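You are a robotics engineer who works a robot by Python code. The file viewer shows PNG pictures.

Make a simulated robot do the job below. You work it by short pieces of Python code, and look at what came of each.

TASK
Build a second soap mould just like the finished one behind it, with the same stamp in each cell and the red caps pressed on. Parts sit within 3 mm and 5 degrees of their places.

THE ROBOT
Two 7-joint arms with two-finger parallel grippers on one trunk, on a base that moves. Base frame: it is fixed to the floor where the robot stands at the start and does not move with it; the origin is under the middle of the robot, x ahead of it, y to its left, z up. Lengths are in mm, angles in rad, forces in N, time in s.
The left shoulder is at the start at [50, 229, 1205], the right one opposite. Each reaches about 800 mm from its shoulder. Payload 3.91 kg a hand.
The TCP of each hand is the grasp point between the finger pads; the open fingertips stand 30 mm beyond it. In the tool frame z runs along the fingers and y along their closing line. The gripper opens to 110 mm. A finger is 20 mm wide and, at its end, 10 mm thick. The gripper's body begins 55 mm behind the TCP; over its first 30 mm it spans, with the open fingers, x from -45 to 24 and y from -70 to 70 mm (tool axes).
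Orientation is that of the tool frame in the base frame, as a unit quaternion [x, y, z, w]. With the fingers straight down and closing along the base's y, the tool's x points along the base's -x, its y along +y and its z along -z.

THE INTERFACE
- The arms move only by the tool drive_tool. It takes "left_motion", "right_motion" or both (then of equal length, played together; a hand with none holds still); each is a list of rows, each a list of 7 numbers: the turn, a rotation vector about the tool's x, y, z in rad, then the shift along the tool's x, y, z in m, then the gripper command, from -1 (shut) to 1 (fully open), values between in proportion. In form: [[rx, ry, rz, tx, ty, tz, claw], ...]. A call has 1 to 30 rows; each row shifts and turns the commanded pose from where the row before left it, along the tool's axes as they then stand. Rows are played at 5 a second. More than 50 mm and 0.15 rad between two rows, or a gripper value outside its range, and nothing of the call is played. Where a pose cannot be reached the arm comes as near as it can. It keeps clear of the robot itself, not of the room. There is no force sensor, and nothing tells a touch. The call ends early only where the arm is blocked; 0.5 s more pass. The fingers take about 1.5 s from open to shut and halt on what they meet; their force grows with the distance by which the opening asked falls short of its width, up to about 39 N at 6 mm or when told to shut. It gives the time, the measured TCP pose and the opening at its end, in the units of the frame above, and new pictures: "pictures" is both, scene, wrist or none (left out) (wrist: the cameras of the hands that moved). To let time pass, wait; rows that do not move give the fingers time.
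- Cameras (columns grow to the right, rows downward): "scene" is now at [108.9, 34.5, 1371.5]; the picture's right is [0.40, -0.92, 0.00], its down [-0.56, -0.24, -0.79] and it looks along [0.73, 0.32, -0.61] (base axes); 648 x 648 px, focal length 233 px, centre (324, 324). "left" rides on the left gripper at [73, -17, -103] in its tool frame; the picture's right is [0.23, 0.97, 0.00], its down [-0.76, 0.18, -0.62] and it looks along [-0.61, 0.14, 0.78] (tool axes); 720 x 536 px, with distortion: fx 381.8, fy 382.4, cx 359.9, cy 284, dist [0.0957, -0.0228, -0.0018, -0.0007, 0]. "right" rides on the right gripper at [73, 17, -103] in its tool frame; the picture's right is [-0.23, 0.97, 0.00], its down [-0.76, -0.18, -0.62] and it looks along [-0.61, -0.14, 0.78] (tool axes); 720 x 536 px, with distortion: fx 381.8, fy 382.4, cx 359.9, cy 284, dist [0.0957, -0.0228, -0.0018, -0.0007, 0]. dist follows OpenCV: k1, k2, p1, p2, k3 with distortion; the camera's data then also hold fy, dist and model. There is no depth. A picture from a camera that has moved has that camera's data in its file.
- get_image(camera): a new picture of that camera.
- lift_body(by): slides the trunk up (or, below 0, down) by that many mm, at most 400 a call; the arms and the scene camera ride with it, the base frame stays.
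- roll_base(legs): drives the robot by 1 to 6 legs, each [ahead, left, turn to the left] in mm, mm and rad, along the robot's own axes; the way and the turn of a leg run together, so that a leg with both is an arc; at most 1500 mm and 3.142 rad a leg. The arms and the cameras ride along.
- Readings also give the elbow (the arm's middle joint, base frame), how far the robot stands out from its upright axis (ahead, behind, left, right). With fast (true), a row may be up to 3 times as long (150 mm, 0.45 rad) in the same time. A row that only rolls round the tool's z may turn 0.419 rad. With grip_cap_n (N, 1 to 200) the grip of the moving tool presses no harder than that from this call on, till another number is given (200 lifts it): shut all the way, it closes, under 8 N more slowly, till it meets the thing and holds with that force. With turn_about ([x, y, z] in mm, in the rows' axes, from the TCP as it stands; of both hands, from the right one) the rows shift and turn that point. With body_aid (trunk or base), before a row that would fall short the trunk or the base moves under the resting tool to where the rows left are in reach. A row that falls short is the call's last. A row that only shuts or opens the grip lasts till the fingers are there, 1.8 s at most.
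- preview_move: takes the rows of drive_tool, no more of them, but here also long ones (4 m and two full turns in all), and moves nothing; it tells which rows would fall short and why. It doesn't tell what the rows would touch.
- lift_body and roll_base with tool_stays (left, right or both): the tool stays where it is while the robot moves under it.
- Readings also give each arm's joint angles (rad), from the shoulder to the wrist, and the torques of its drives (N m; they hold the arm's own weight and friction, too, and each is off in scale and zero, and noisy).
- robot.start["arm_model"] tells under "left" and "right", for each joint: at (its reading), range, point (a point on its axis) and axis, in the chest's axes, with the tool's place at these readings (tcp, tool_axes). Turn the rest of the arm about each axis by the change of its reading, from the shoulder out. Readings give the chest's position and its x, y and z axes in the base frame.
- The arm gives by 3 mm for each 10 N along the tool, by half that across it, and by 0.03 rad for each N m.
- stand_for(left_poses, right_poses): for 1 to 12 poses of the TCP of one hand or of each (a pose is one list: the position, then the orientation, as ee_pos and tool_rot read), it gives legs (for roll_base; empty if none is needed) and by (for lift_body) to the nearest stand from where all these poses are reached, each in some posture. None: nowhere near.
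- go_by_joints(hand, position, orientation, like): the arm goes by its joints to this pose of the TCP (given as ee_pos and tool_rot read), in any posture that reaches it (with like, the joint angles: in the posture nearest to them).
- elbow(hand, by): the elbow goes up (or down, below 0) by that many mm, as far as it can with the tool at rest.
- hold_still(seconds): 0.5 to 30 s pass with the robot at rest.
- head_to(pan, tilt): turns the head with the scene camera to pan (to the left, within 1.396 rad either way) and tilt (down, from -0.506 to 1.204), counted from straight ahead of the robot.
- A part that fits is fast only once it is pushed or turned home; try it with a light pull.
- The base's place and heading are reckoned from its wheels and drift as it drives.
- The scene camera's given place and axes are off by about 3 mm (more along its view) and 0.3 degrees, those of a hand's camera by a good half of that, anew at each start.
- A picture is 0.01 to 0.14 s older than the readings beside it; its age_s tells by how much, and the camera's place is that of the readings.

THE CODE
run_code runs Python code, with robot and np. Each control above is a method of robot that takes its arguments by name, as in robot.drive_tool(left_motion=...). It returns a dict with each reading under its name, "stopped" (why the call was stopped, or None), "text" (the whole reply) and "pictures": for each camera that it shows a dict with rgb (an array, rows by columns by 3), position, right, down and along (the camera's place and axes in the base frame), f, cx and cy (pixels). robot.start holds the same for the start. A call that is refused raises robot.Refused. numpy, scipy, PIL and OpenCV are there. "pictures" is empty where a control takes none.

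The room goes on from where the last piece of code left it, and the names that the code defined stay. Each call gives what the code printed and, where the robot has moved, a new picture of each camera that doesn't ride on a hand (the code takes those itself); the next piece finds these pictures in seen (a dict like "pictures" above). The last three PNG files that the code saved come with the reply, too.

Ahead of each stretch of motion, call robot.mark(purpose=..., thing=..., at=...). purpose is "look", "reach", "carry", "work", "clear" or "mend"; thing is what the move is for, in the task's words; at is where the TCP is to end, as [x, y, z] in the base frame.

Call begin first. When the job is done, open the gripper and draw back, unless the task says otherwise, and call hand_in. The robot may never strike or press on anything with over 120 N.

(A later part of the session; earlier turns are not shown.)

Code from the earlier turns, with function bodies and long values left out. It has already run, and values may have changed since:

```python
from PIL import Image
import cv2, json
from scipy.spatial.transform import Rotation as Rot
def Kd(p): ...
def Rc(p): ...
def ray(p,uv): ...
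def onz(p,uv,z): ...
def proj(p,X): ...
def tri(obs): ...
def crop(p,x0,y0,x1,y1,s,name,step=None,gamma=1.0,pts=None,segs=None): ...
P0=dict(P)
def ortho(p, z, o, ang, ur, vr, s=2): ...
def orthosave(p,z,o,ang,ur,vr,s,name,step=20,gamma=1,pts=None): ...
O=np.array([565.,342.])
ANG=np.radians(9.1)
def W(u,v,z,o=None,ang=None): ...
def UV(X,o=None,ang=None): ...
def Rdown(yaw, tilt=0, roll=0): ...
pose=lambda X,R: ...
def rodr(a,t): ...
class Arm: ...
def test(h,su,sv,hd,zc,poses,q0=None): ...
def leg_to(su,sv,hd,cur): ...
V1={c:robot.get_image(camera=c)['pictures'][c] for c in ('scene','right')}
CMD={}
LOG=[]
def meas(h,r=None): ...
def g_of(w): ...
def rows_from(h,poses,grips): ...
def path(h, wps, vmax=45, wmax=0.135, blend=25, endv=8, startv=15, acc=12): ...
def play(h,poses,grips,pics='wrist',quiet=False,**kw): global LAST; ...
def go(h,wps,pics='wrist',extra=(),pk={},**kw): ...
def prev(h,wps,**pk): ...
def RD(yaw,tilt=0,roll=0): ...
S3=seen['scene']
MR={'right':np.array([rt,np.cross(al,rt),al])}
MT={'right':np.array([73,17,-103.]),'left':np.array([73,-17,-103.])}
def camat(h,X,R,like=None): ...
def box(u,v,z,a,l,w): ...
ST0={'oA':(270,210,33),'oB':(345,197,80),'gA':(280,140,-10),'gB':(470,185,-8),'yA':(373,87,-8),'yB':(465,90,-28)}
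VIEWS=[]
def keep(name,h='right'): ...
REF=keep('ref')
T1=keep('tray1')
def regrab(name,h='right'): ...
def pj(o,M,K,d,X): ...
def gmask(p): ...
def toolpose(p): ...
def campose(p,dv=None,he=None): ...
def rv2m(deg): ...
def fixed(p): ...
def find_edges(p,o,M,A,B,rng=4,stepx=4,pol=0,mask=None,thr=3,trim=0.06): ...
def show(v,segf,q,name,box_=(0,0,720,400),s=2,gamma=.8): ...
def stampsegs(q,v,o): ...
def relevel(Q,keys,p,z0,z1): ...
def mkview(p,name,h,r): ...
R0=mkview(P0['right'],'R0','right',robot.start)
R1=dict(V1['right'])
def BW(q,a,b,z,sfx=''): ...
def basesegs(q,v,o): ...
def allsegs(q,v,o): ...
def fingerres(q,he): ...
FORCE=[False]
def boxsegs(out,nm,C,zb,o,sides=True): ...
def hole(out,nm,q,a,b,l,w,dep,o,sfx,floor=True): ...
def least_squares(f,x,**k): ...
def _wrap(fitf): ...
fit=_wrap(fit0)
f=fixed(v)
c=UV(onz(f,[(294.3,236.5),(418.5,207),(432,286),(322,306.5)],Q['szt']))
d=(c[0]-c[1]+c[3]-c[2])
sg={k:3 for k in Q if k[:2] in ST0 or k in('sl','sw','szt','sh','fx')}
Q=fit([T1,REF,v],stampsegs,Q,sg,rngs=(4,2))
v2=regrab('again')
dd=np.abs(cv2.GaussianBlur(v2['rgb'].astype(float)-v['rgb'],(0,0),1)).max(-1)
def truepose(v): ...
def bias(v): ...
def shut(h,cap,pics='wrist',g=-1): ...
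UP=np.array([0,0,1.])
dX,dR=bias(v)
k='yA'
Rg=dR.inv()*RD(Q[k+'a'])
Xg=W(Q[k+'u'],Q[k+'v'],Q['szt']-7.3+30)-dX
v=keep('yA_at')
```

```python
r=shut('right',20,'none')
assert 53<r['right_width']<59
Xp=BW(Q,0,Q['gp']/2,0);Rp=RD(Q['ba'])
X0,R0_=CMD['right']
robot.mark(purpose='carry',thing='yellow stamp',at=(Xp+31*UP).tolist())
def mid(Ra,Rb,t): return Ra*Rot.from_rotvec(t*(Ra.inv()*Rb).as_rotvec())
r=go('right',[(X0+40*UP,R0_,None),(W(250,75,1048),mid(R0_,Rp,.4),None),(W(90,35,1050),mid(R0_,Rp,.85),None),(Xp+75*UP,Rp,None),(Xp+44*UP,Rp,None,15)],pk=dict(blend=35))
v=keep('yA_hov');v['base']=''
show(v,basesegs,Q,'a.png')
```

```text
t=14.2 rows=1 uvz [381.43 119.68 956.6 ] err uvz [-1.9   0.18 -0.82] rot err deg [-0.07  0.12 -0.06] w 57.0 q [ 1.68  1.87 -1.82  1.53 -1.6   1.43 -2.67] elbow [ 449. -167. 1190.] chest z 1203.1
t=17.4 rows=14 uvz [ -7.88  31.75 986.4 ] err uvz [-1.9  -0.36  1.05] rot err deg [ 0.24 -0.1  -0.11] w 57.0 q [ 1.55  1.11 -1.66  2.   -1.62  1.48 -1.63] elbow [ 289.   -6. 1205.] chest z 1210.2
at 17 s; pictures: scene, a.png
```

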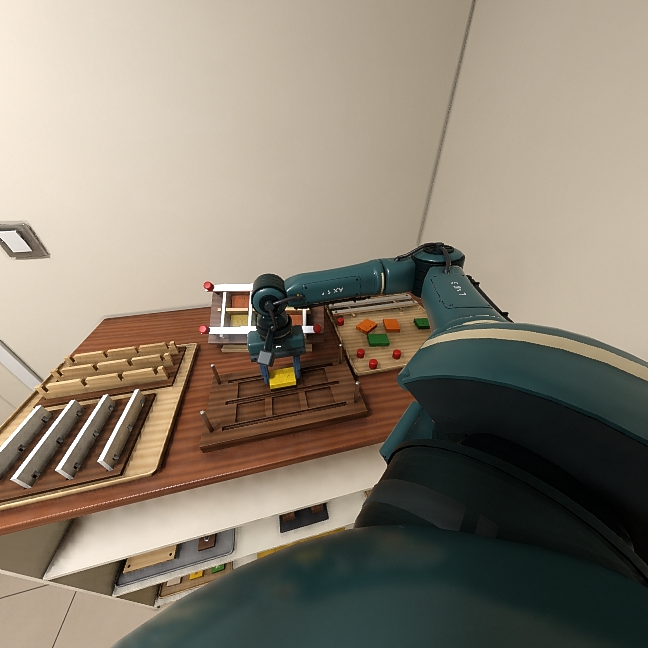

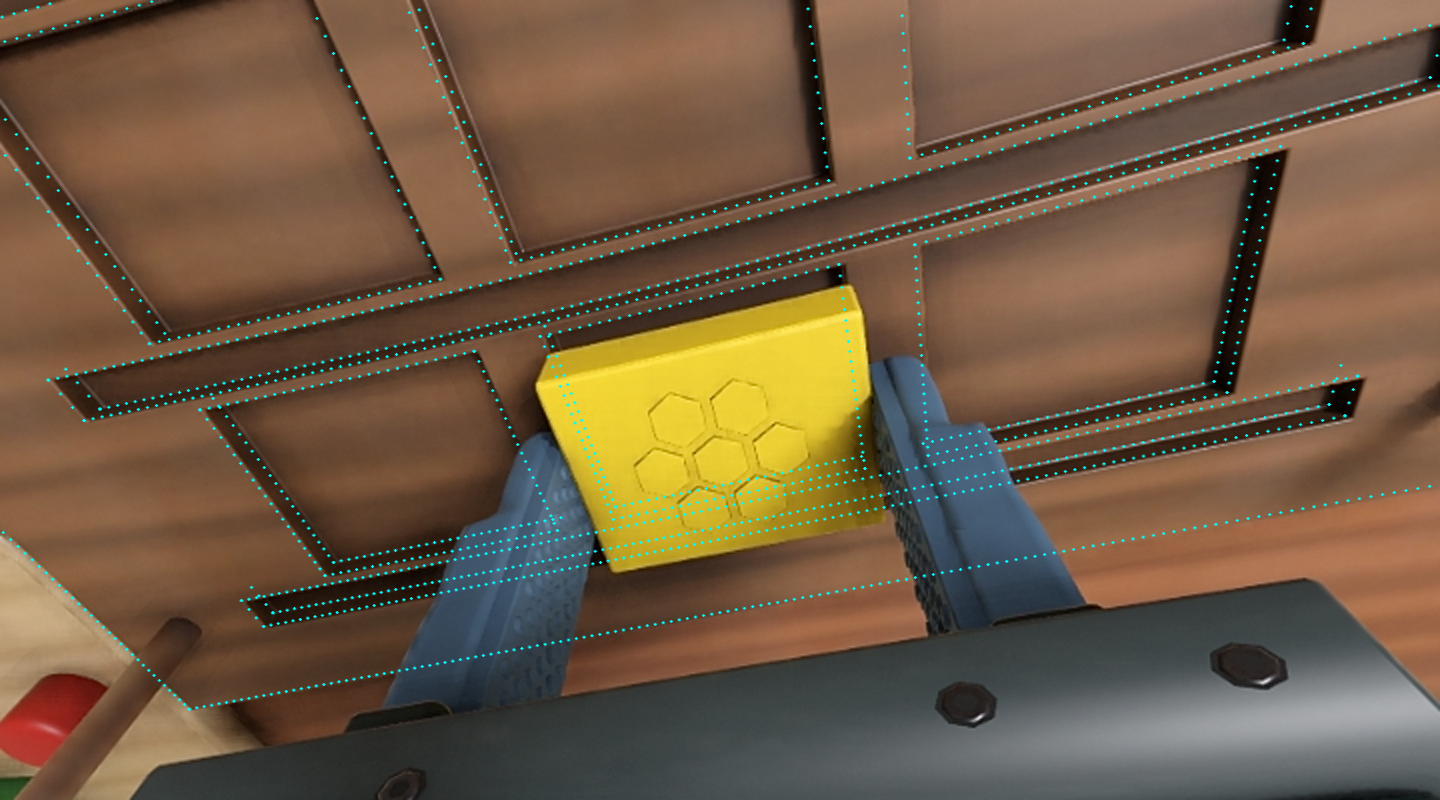

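```python
def heldview(v):
    p={k:v[k] for k in v if k not in('dv','obs','res','base','stamps','xmask')};p['tp']=(W(0,0,0),RD(0));p['sv']=(1e-3,1e-4);p['name']='held';return p
def heldbox(q,l,w,hgt):
    R=Rot.from_euler('zyx',[q['ha'],q.get('hr',0),q.get('hp',0)],degrees=True)
    P_=R.apply([[x*l/2,y*w/2,z] for z in(0,-hgt) for x,y in[(-1,-1),(1,-1),(1,1),(-1,1)]])+[q['hu'],q['hv'],q['hz']]
    return np.array([W(*a) for a in P_])
def solidsegs(out,nm,C,o,vert=True):
    cen=C[:4].mean(0);vis=[]
    for i in range(4):
        A,B=C[i],C[(i+1)%4];out[nm+'t%d'%i]=(A,B);n=(A+B)/2-cen;n/=np.linalg.norm(n);vw=o-(A+B)/2;vis.append(n@vw/np.linalg.norm(vw)>0.12)
        if FORCE[0] or vis[-1]: out[nm+'b%d'%i]=(C[4+i],C[4+(i+1)%4])
    for i in range(4):
        if vert and (FORCE[0] or vis[i] or vis[i-1]): out[nm+'v%d'%i]=(C[i],C[4+i])
def heldstampsegs(q,v,o):
    out={};solidsegs(out,'h',heldbox(q,q['sl'],q['sw'],q['sh']),o);return out
def hullmask(v,pts,grow=9):
    o,M=campose(v);m=np.zeros(v['rgb'].shape[:2],np.uint8);cv2.fillConvexPoly(m,cv2.convexHull(np.clip(pj(o,M,*Kd(v),pts),-2000,3000).astype(np.int32)),1);return cv2.dilate(m,np.ones((grow,grow),np.uint8))
hv=heldview(v)
H=fit([hv],heldstampsegs,{**Q,'hu':0,'hv':-1.3,'hz':-22,'ha':0,'hp':0,'hr':0},{'hu':1,'hv':3,'hz':3,'ha':1,'hp':1,'hr':1},rngs=(5,3,2))
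v['xmask']=hullmask(hv,heldbox(H,Q['sl'],Q['sw'],Q['sh']))
show(hv,heldstampsegs,H,'a.png',(240,120,480,310),6)
crop(v,420,40,700,260,5,'b.png',gamma=.55)
v['sv']=(1,.1)
Q1=fit([v,R1],basesegs,Q,{k:3 for k in('bu','bv','ba','bz','gp','gl','gw','gd','pu','pl','pw','pd','bl','bw')},rngs=(3,2,1.5))
show(v,basesegs,Q1,'c.png',(420,40,700,260),5,gamma=.55)
```

```text
hu=0.22±0.12 hv=-0.97±0.13 hz=-22.34±0.30 ha=-0.01±0.25 hp=0.95±0.27 hr=0.06±0.55
   held 130 med 0.08 dv [-0.  0.  0. -0.  0.  0.]
bu=-6.55±0.73 bv=1.74±0.74 ba=0.28±0.08 bz=942.06±0.92 gp=60.01±0.17 gl=255.61±0.76 gw=9.35±0.07 gd=5.86±0.14 pu=74.03±0.22 pl=60.01±0.18 pw=45.99±0.14 pd=5.63±0.08 bl=330.11±0.93 bw=175.97±0.52
   yA_hov 965 med 0.18 dv [-0.23 -0.37 -0.4  -0.05 -0.01  0.02]
   R1 559 med 0.11 dv [ 0.07  0.07  0.08  0.01 -0.05  0.  ]
at 17 s; pictures: a.png, b.png, c.png
```

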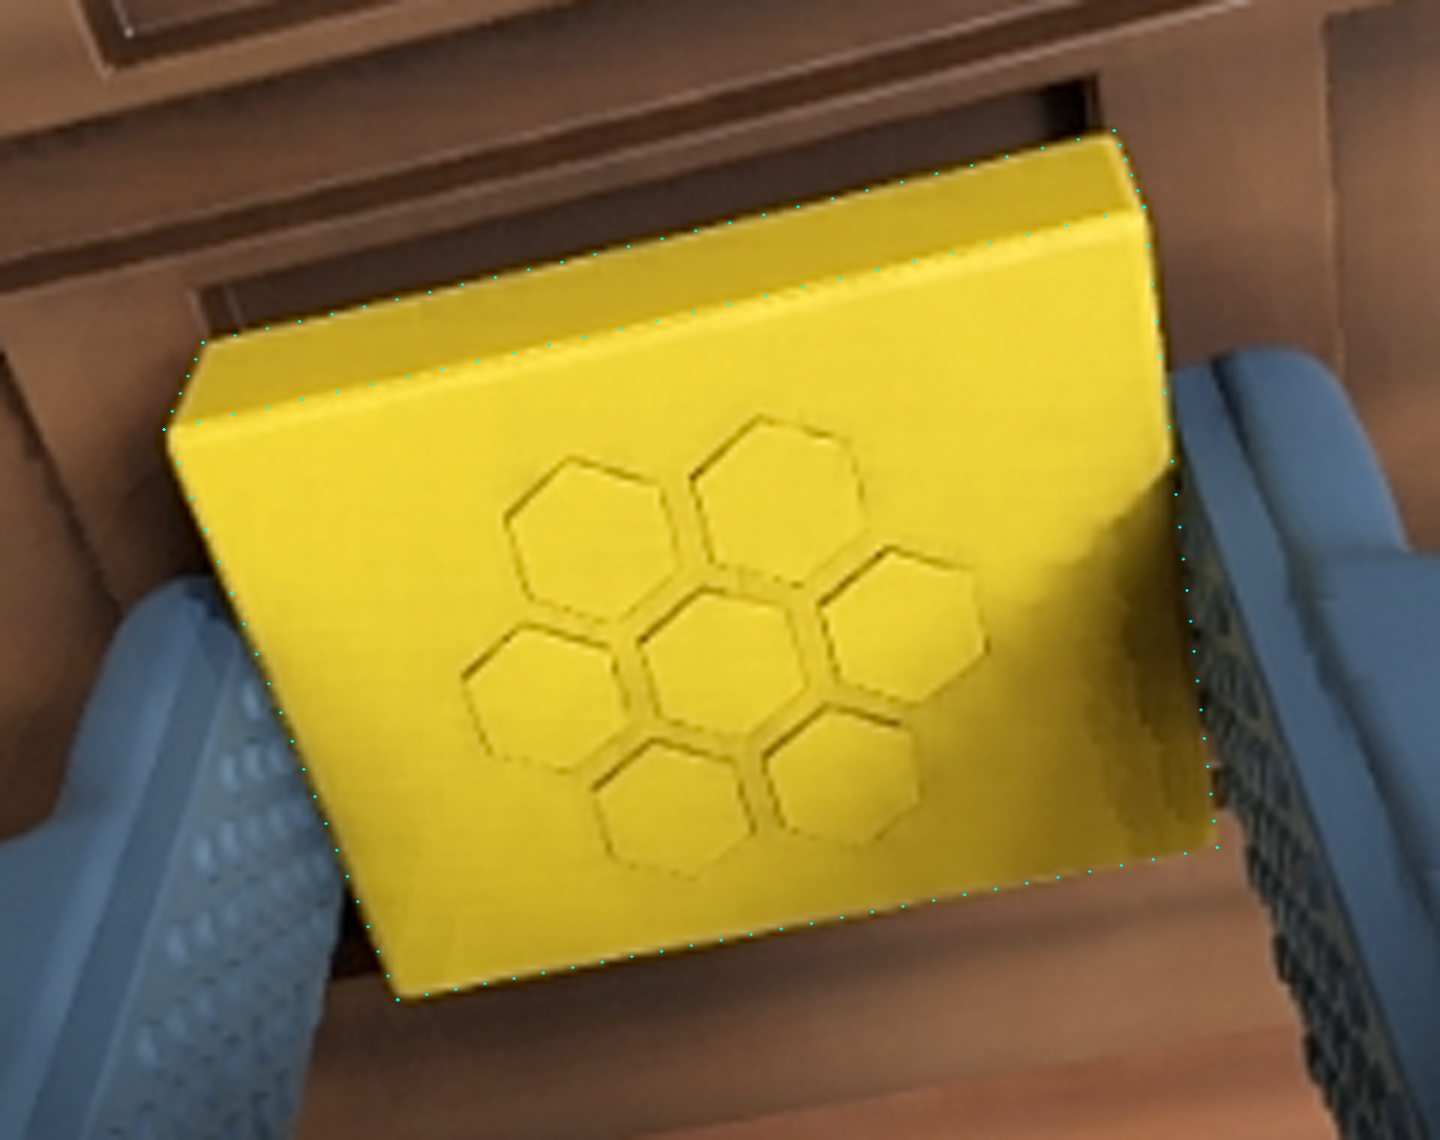

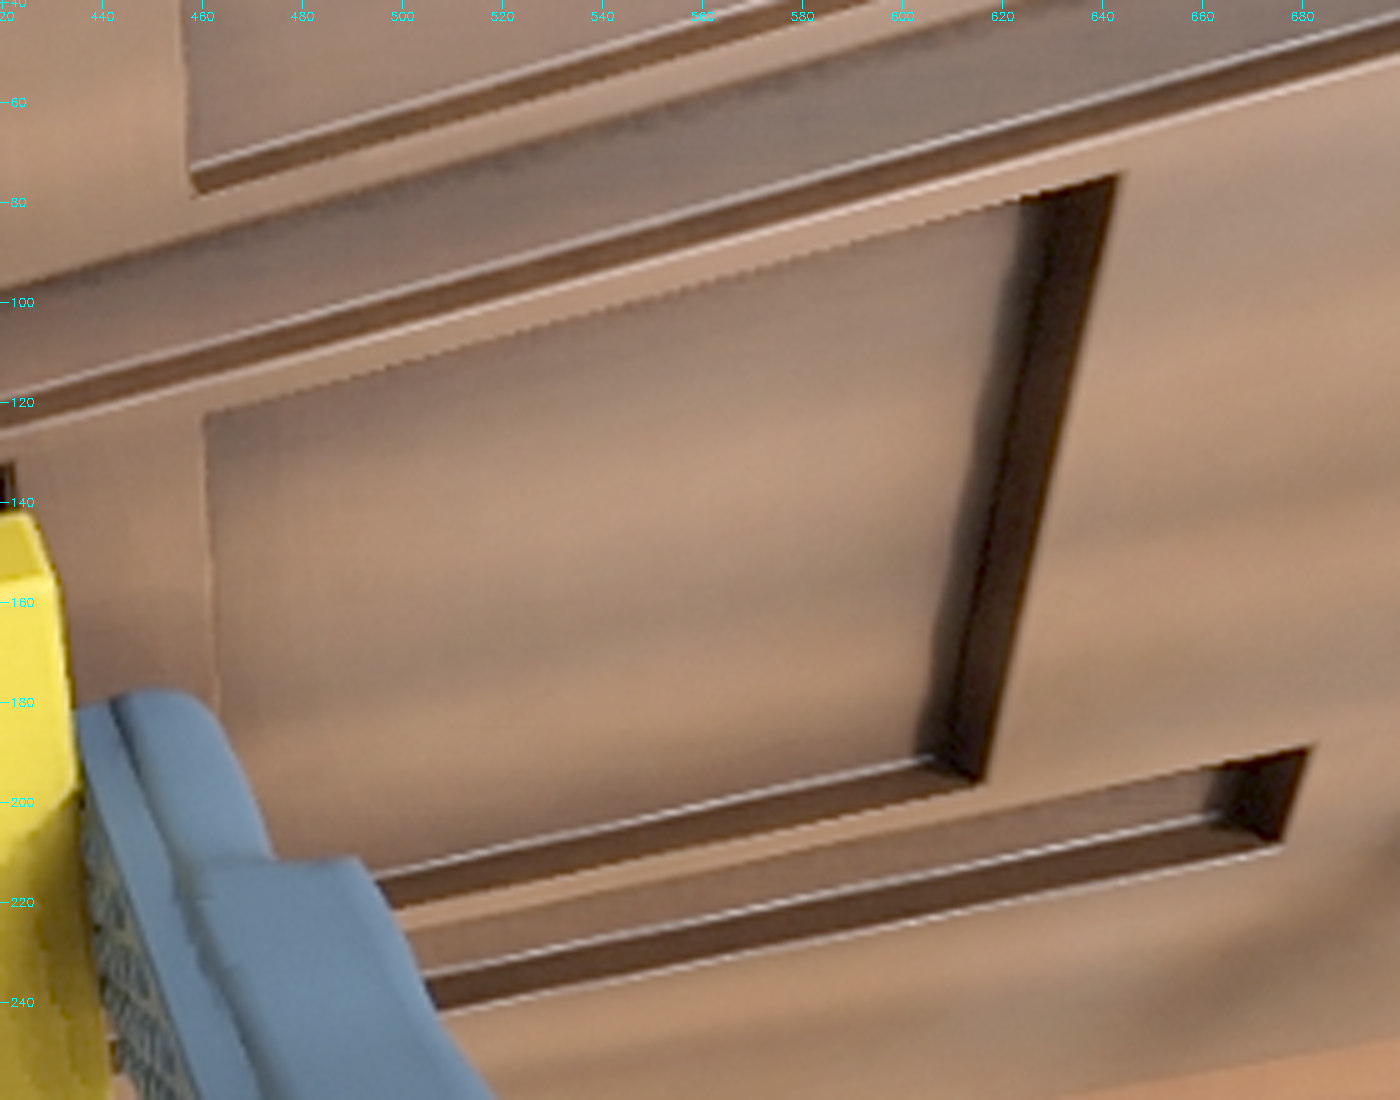

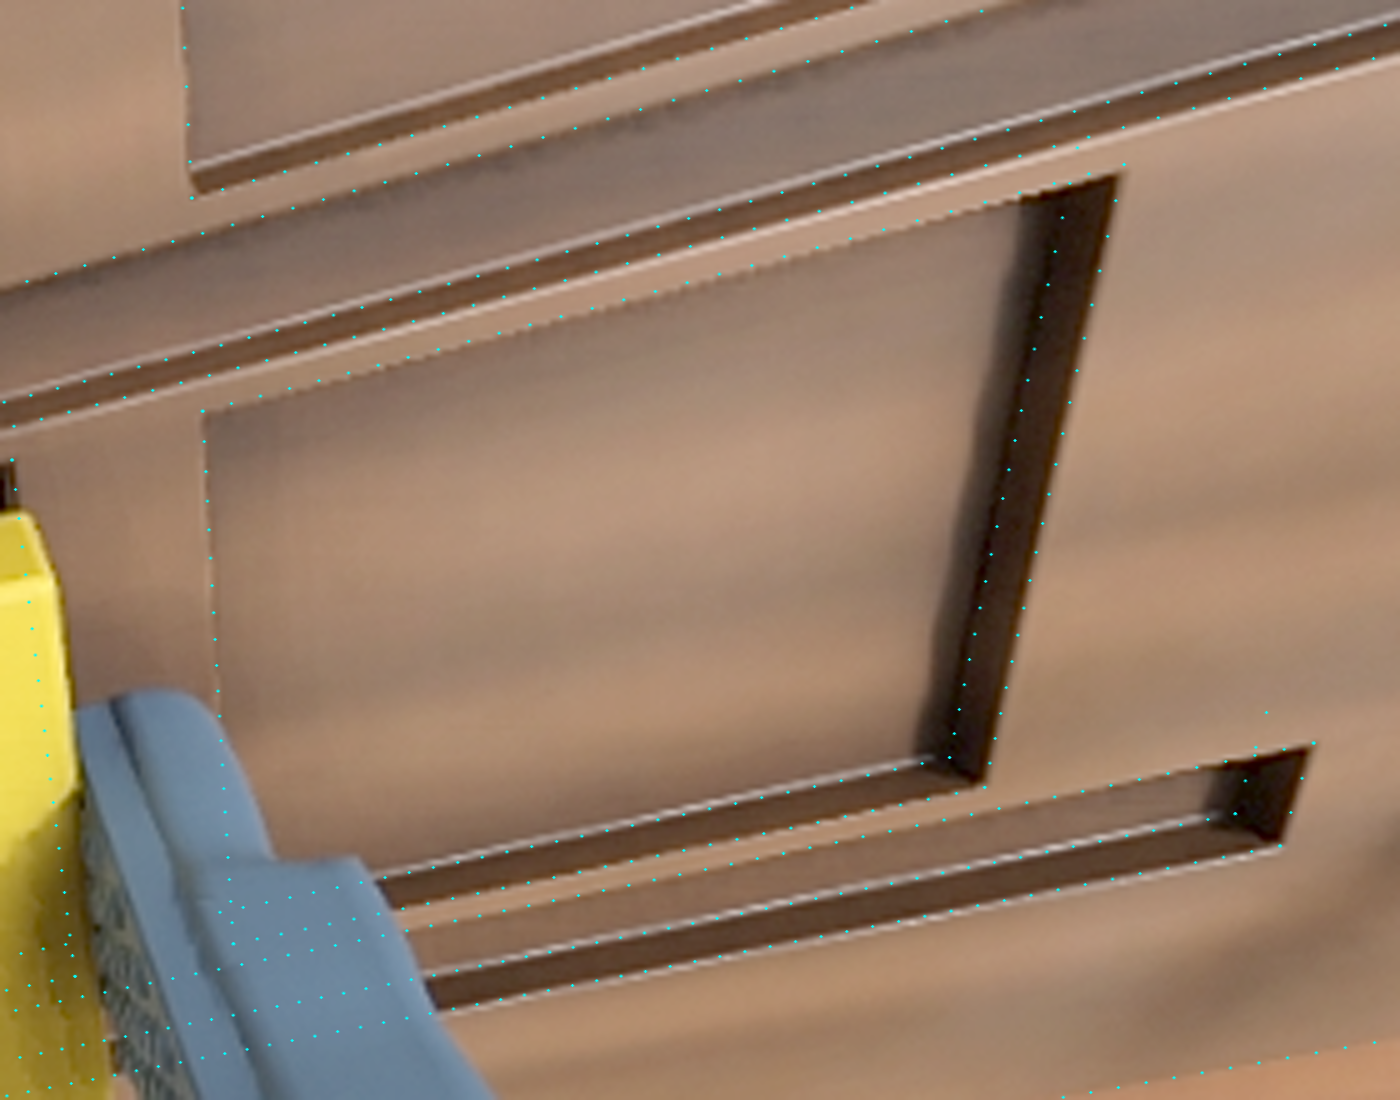

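```python
Q.update({k:Q1[k] for k in('bu','bv','ba','bz')});Q.update(gp=60,pu=74,pl=60,pw=46,pd=5.7,gd=5.9,gl=255.6,gw=9.3,bl=330,bw=176,bh=24)
def place_pose(v,H,Xt,yaw,level=False):
    # commanded pose that brings the held part's reference point to Xt with the part turned to yaw
    dX,dR=bias(v);Rt=RD(yaw-H['ha'])
    if level: Rt=RD(yaw)*RD(0).inv()*heldrot(H).inv()*RD(0)
    off=(Rt*RD(0).inv()).apply(W(H['hu'],H['hv'],H['hz'])-W(0,0,0))
    return Xt-off-dX,dR.inv()*Rt
def heldrot(H):
    B=Rot.from_euler('z',ANG-np.pi/2);return B*Rot.from_euler('zyx',[H['ha'],H.get('hr',0),H.get('hp',0)],degrees=True)*B.inv()
dX,dR=bias(v);print('bias',UV(W(0,0,0)+dX),np.degrees(dR.as_rotvec()))
Xt=BW(Q,0,30,30.8+H['hz'])
Xc,Rc_=place_pose(v,H,Xt,Q['ba']);print(UV(Xc)-UV(CMD['right'][0]))
r=go('right',[(Xc+8*UP,Rc_,None,6),(Xc,Rc_,None,5)],pk=dict(blend=2,startv=5,endv=3))
v=keep('yA_in');v['base']='';v['sv']=(1.5,.15);hv=heldview(v)
H2=fit([hv],heldstampsegs,H,{'hu':1,'hv':3,'hz':3,'ha':1,'hp':1,'hr':1},rngs=(3,2))
v['xmask']=hullmask(hv,heldbox(H,Q['sl'],Q['sw'],Q['sh']))
fit([v],basesegs,Q,{'bu':.001},rngs=(4,2,1.5))
print('TCP off target',UV(truepose(v)[0])-UV(Xc+dX))
crop(v,200,90,520,320,4,'a.png',gamma=.7)
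```

```text
bias [-1.83 -0.67  1.96] [ 0.2  -0.13 -0.13]
[  0.89   1.26 -14.46]
t=18.3 rows=3 uvz [ -8.69  32.38 975.4 ] err uvz [-3.6  -0.99  4.5 ] rot err deg [ 0.08 -0.02 -0.35] w 57.0 q [ 1.53  1.11 -1.67  1.98 -1.64  1.45 -1.64] elbow [ 290.   -3. 1205.] chest z 1210.0
hu=0.22±0.12 hv=-0.96±0.13 hz=-22.33±0.30 ha=-0.01±0.24 hp=1.09±0.27 hr=0.14±0.54
   held 130 med 0.07 dv [-0. -0. -0. -0.  0. -0.]
bu=-6.55±0.00
   yA_in 915 med 0.20 dv [ 0.33 -1.38 -0.2   0.1  -0.1   0.13]
TCP off target [0.46 0.78 2.47]
at 18 s; pictures: scene, a.png
```

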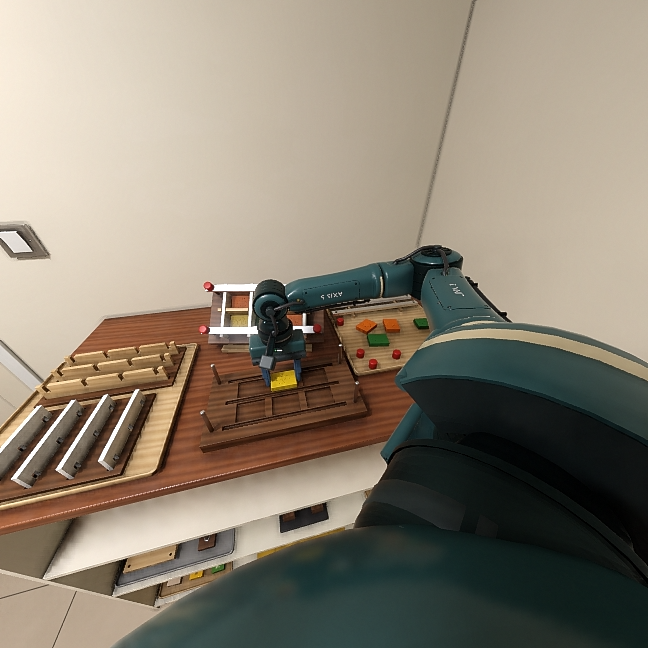

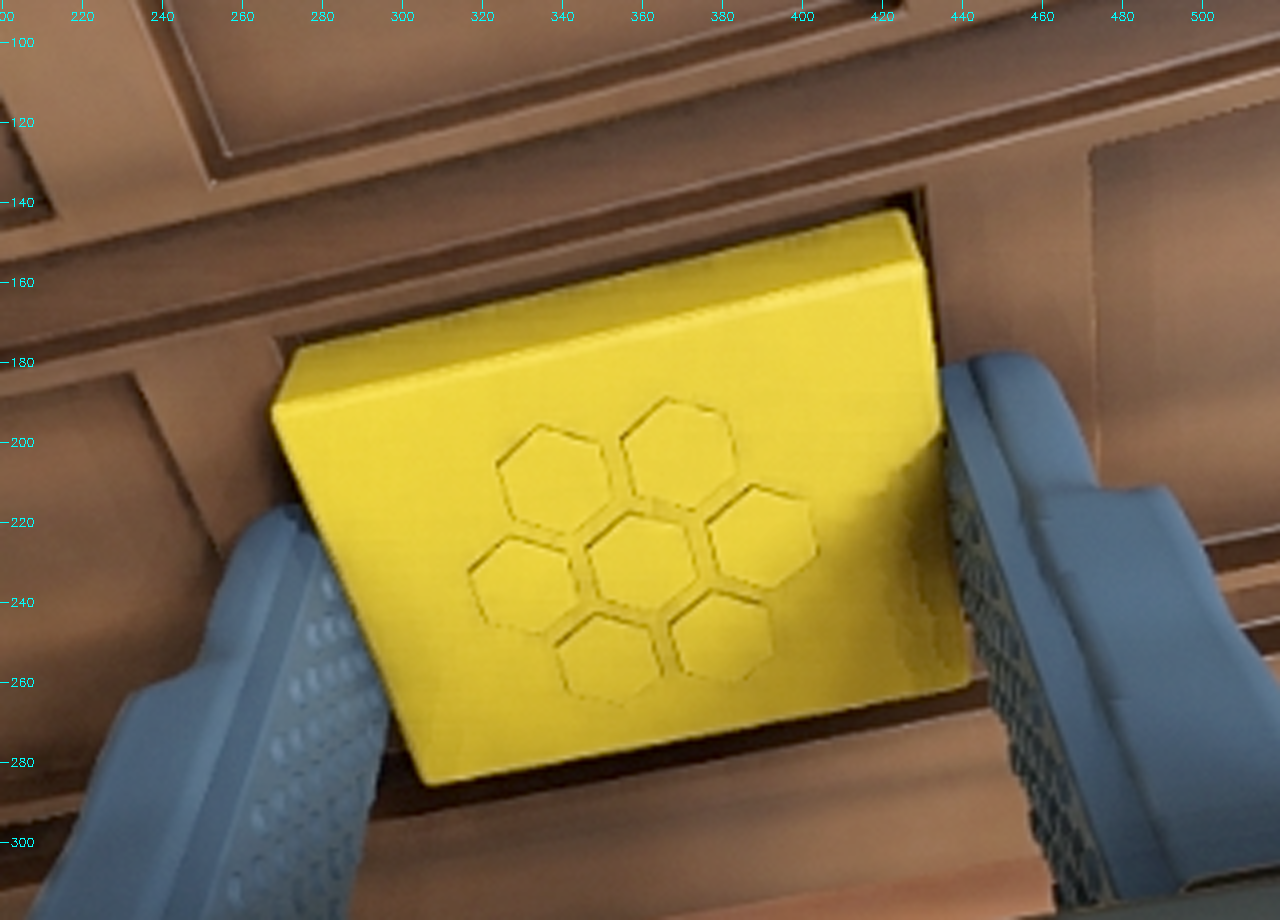

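```python
print([np.array(l[2]['right_joint torques']) for l in LOG[-2:]])
Xc2,Rc2=place_pose(v,H2,Xt,Q['ba']);print(UV(Xc2)-UV(CMD['right'][0]))
r=play('right',[(Xc2,Rc2)],[-1])
v=keep('yA_in2');v['base']='';v['sv']=(1.5,.15);hv=heldview(v)
v['xmask']=hullmask(hv,heldbox(H,Q['sl'],Q['sw'],Q['sh']))
fit([v],basesegs,Q,{'bu':.001},rngs=(4,2,1.5))
print('TCP rel. pocket',UV(truepose(v)[0])-UV(BW(Q,0,30,0)),'bias',UV(W(0,0,0)+bias(v)[0]),r['right_joint torques'])
crop(v,200,90,520,320,4,'a.png',gamma=.7)
```

```text
[array([ 9.32, -1.71,  6.19,  1.52,  0.03,  0.24, -0.01]), array([ 6.36, -2.63,  3.73,  1.58, -0.14,  0.16,  0.01])]
[-0.45 -0.79 -2.47]
t=18.8 rows=1 uvz [ -8.7   32.28 975.4 ] err uvz [-3.16 -0.3   6.98] rot err deg [ 0.24 -0.19 -0.39] w 57.0 q [ 1.53  1.11 -1.67  1.98 -1.64  1.45 -1.64] elbow [ 290.   -3. 1205.] chest z 1210.0
bu=-6.55±0.00
   yA_in2 904 med 0.25 dv [ 0.27 -1.2   0.11  0.04  0.13  0.15]
TCP rel. pocket [-0.02  1.69 33.58] bias [-1.17  0.85  7.22] [3.8, -2.97, 2.16, 0.55, -0.06, -0.26, -0.05]
at 19 s; pictures: scene, a.png
```

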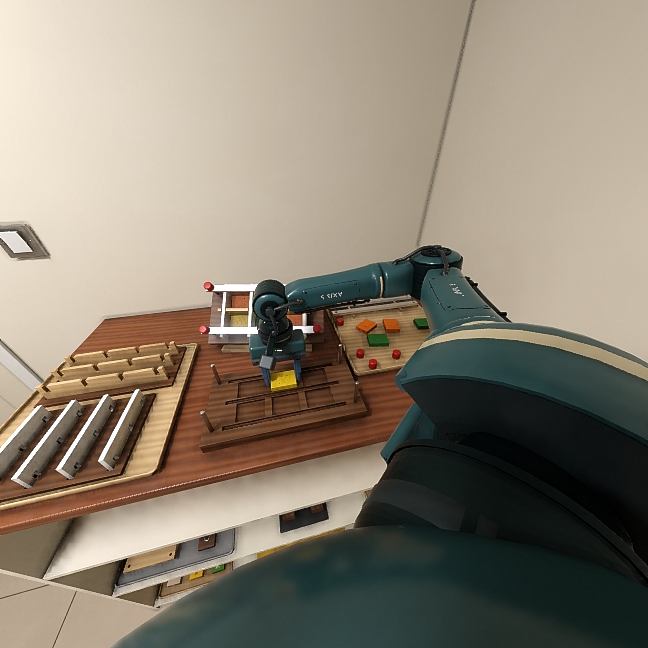

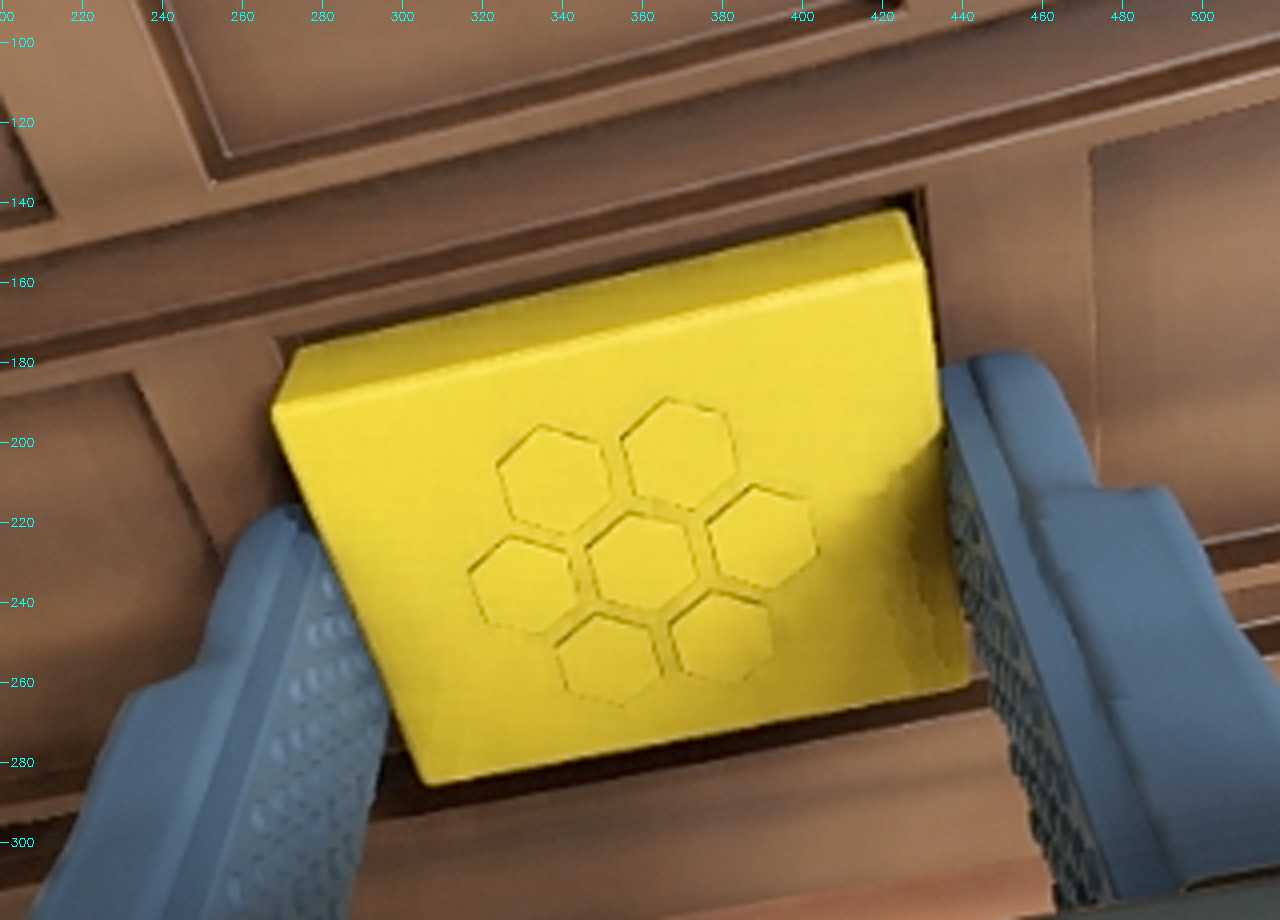

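```python
Vn={p['name']:p for p in VIEWS}
def sweep(pa,pb,ur,vr,zs):
    out=[]
    for z in zs:
        a=ortho(fixed(pa),z,O,ANG,ur,vr,2).astype(float).mean(-1);b=ortho(fixed(pb),z,O,ANG,ur,vr,2).astype(float).mean(-1)
        f=lambda a:(cv2.GaussianBlur(a,(0,0),1.5)-cv2.GaussianBlur(a,(0,0),8))[6:-6,6:-6]
        out.append(np.corrcoef(f(a).ravel(),f(b).ravel())[0,1])
    return np.array(out)
zs=np.arange(914,928,1.)
print(zs);print(sweep(T1,Vn['yA_pre'],(322,340),(85,115),zs));print(sweep(T1,REF,(320,400),(235,265),zs));print(sweep(T1,Vn['yA_at'],(410,440),(50,75),zs));print(sweep(T1,REF,(215,240),(140,190),zs))
crop(T1,325,255,385,325,12,'a.png');crop(REF,50,220,120,290,12,'b.png');crop(REF,0,60,150,225,7,'c.png',gamma=.6)
```

```text
[914. 915. 916. 917. 918. 919. 920. 921. 922. 923. 924. 925. 926. 927.]
[0.45 0.46 0.45 0.44 0.42 0.4  0.37 0.34 0.31 0.28 0.24 0.2  0.15 0.11]
[0.33 0.37 0.41 0.45 0.48 0.51 0.54 0.59 0.64 0.69 0.74 0.78 0.82 0.85]
[0.19 0.26 0.34 0.43 0.52 0.61 0.69 0.76 0.8  0.84 0.86 0.86 0.87 0.86]
[0.97 0.97 0.97 0.97 0.97 0.98 0.98 0.98 0.99 0.99 0.99 0.98 0.98 0.98]
at 19 s; pictures: a.png, b.png, c.png
```

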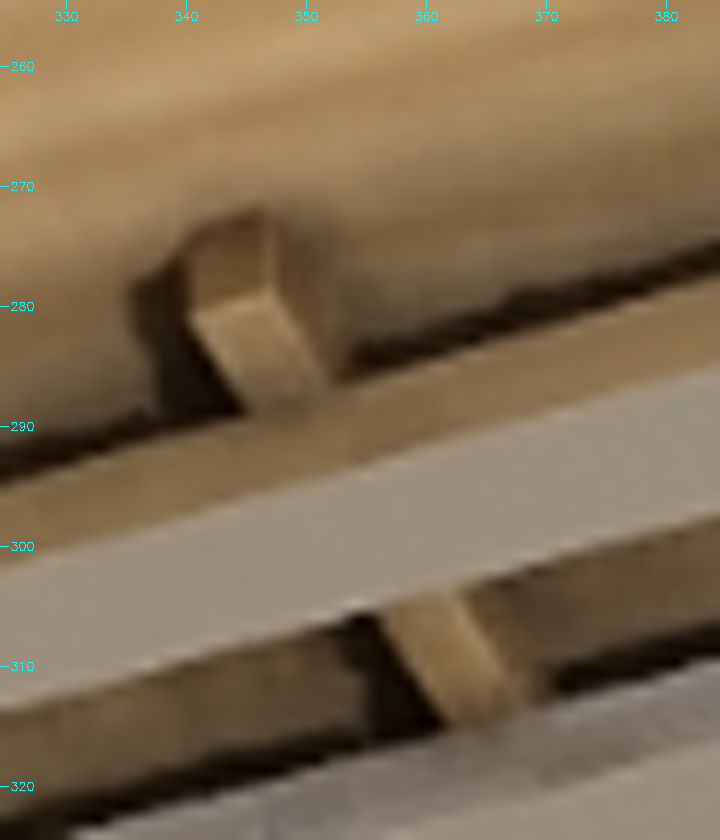

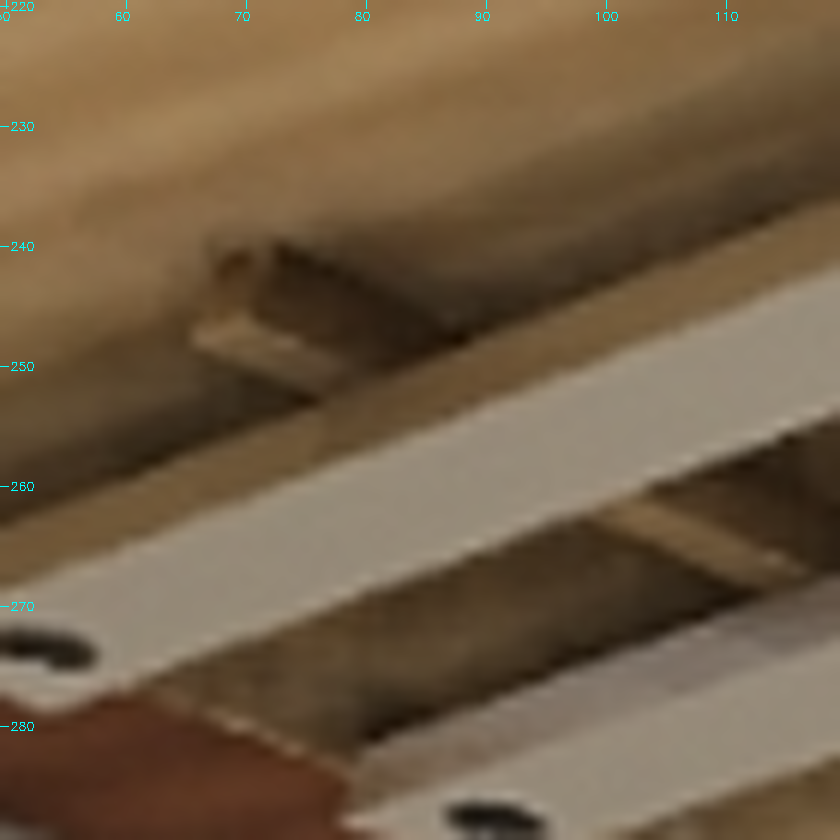

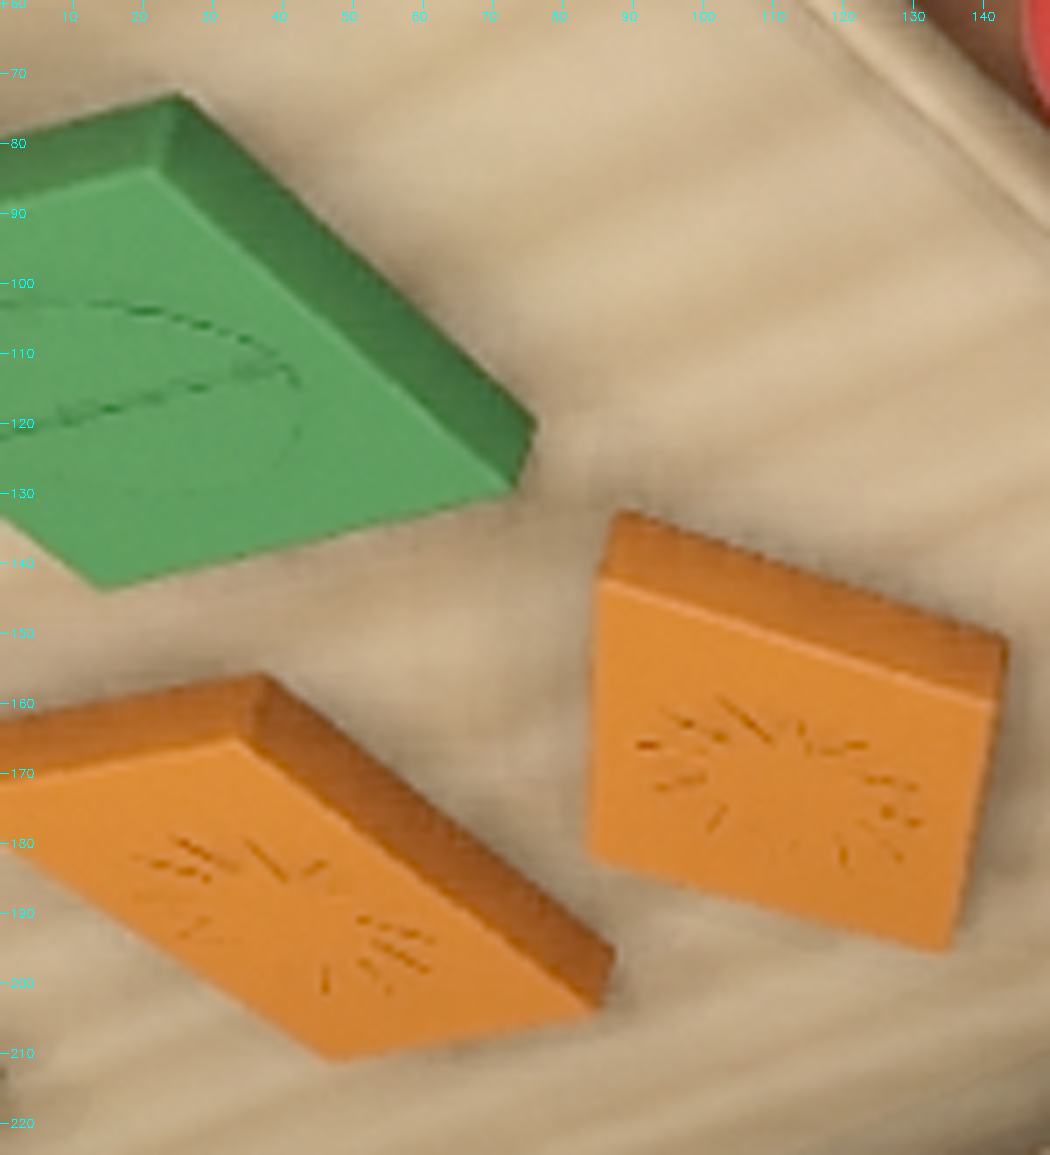

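```python
def loc(name,H=None,dims=None,h='right',rngs=(4,2,1.5),**kw):
    v=keep(name,h);v['base']='';v['sv']=(1.5,.15);v.update(kw)
    if H is not None: v['xmask']=hullmask(heldview(v),heldbox(H,*dims))
    fit([v],basesegs,Q,{'bu':.001},rngs=rngs);return v
SD=(Q['sl'],Q['sw'],Q['sh'])
r=play('right',[(CMD['right'][0]+5.5*UP,CMD['right'][1])],[-1])
v=loc('yA_in3',H,SD)
print('TCP rel. pocket',UV(truepose(v)[0])-UV(BW(Q,0,30,0)),'bias',UV(W(0,0,0)+bias(v)[0]),r['right_joint torques'])
hv=heldview(v);print(proj(fixed(hv),W(0,0,0)+RD(0).apply([[9.36,28.5,30],[9.36,28.5,33],[9.36,-28.5,30]])))
crop(v,200,90,520,320,4,'a.png',gamma=.7)
crop(P0['scene'],335,290,375,330,20,'b.png',gamma=.7)
crop(V1['scene'],335,290,375,330,20,'c.png',gamma=.7)
```

```text
t=19.3 rows=1 uvz [ -8.7   32.28 975.4 ] err uvz [-3.16 -0.3   1.48] rot err deg [ 0.26 -0.41 -0.27] w 57.0 q [ 1.53  1.11 -1.67  1.99 -1.65  1.46 -1.63] elbow [ 290.   -3. 1205.] chest z 1209.9
bu=-6.55±0.00
   yA_in3 944 med 0.19 dv [ 0.55 -1.53 -0.93  0.04 -0.05  0.11]
TCP rel. pocket [ 0.33  1.71 33.09] bias [-0.82  0.86  1.23] [6.55, -1.73, 4.32, 2.27, 0.39, 0.28, 0.01]
[[430.96 182.6 ]
 [429.82 179.21]
 [284.93 214.32]]
at 19 s; pictures: scene, a.png, b.png, c.png
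```

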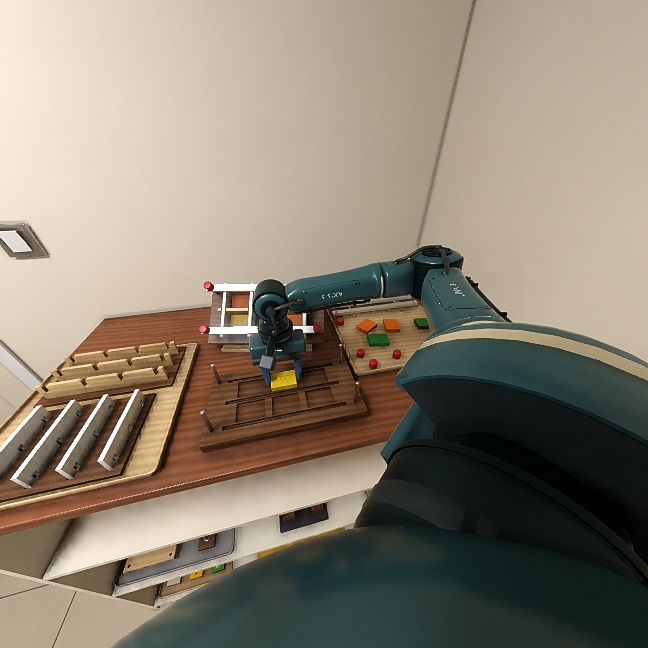

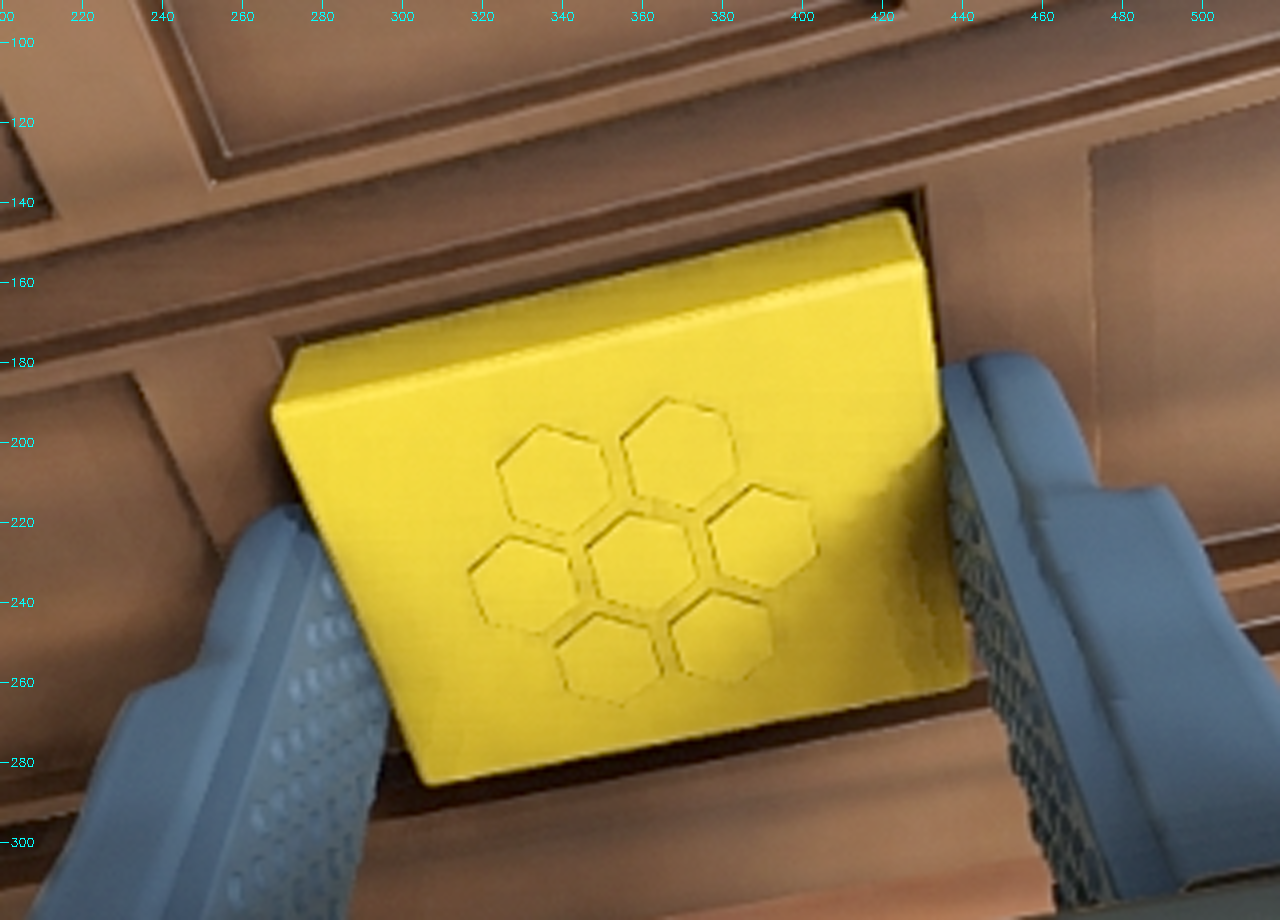

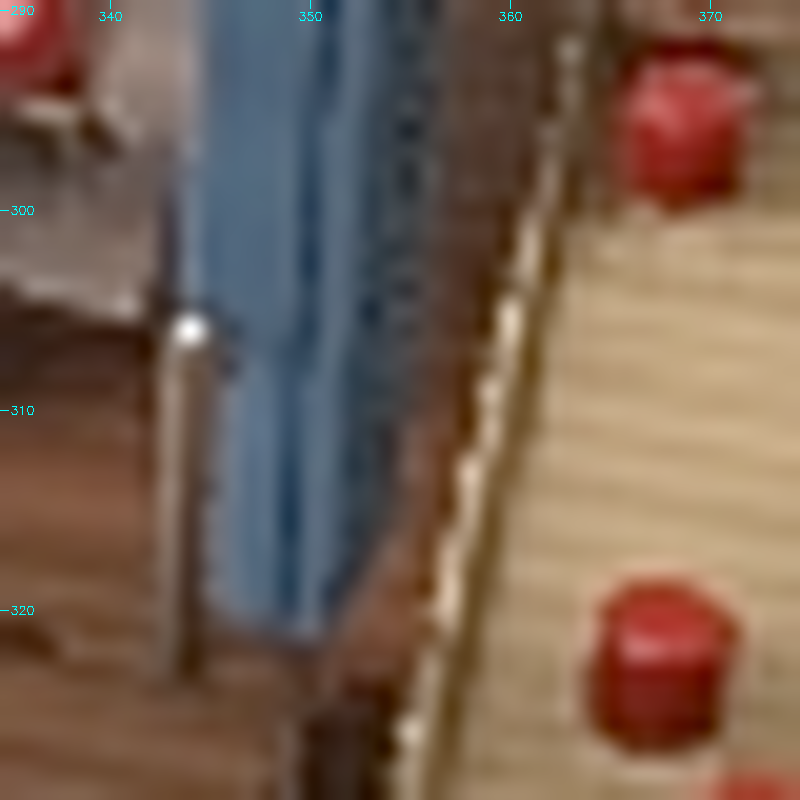

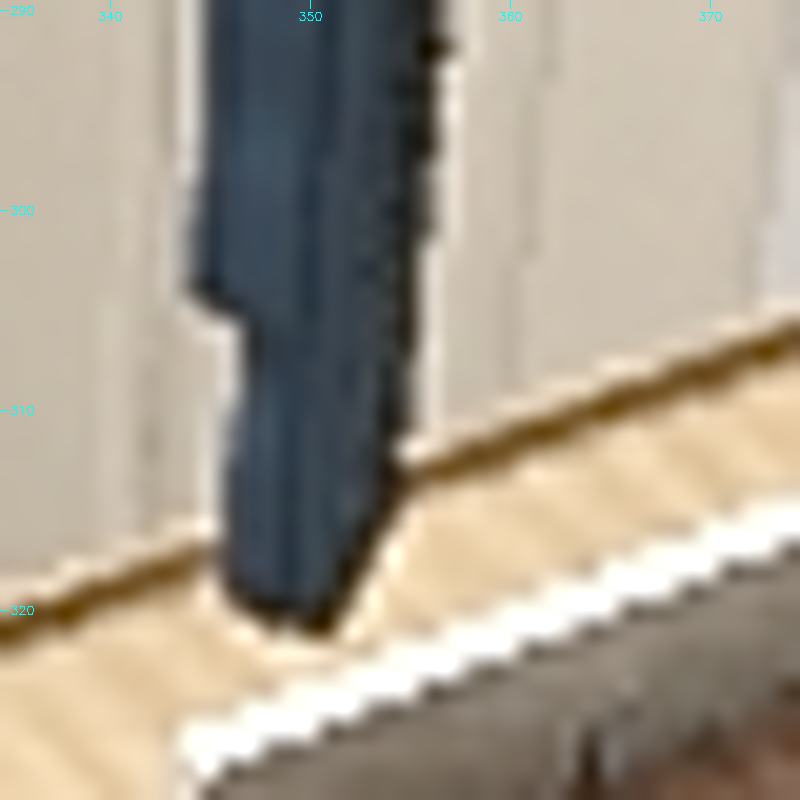

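```python
v2=regrab('fresh');print(v2['position'],v['position'],cv2.phaseCorrelate(v2['rgb'][:120,:,0].astype(float),v['rgb'][:120,:,0].astype(float)))
def fingerpts(p,zz=30):
    hv=heldview(p);w=p['w']/2
    return proj(fixed(hv),W(0,0,0)+RD(0).apply([[x,sg*(w+t),zz] for sg in(1,-1) for x in(9.36,-9.36) for t in(0,10)]))
crop(v,410,160,490,240,12,'a.png',gamma=.6,pts=fingerpts(v))
crop(Vn['yA_at'],435,155,515,235,12,'b.png',gamma=.6,pts=fingerpts(Vn['yA_at']))
crop(Vn['yA_pre'],215,205,295,285,12,'c.png',gamma=.6,pts=fingerpts(Vn['yA_pre']))
```

```text
[ 522.3  359.6 1079.5] [ 522.3  359.6 1079.5] ((-0.010811754016231134, -0.014206467791467503), 0.9997925382953153)
at 19 s; pictures: a.png, b.png, c.png
```

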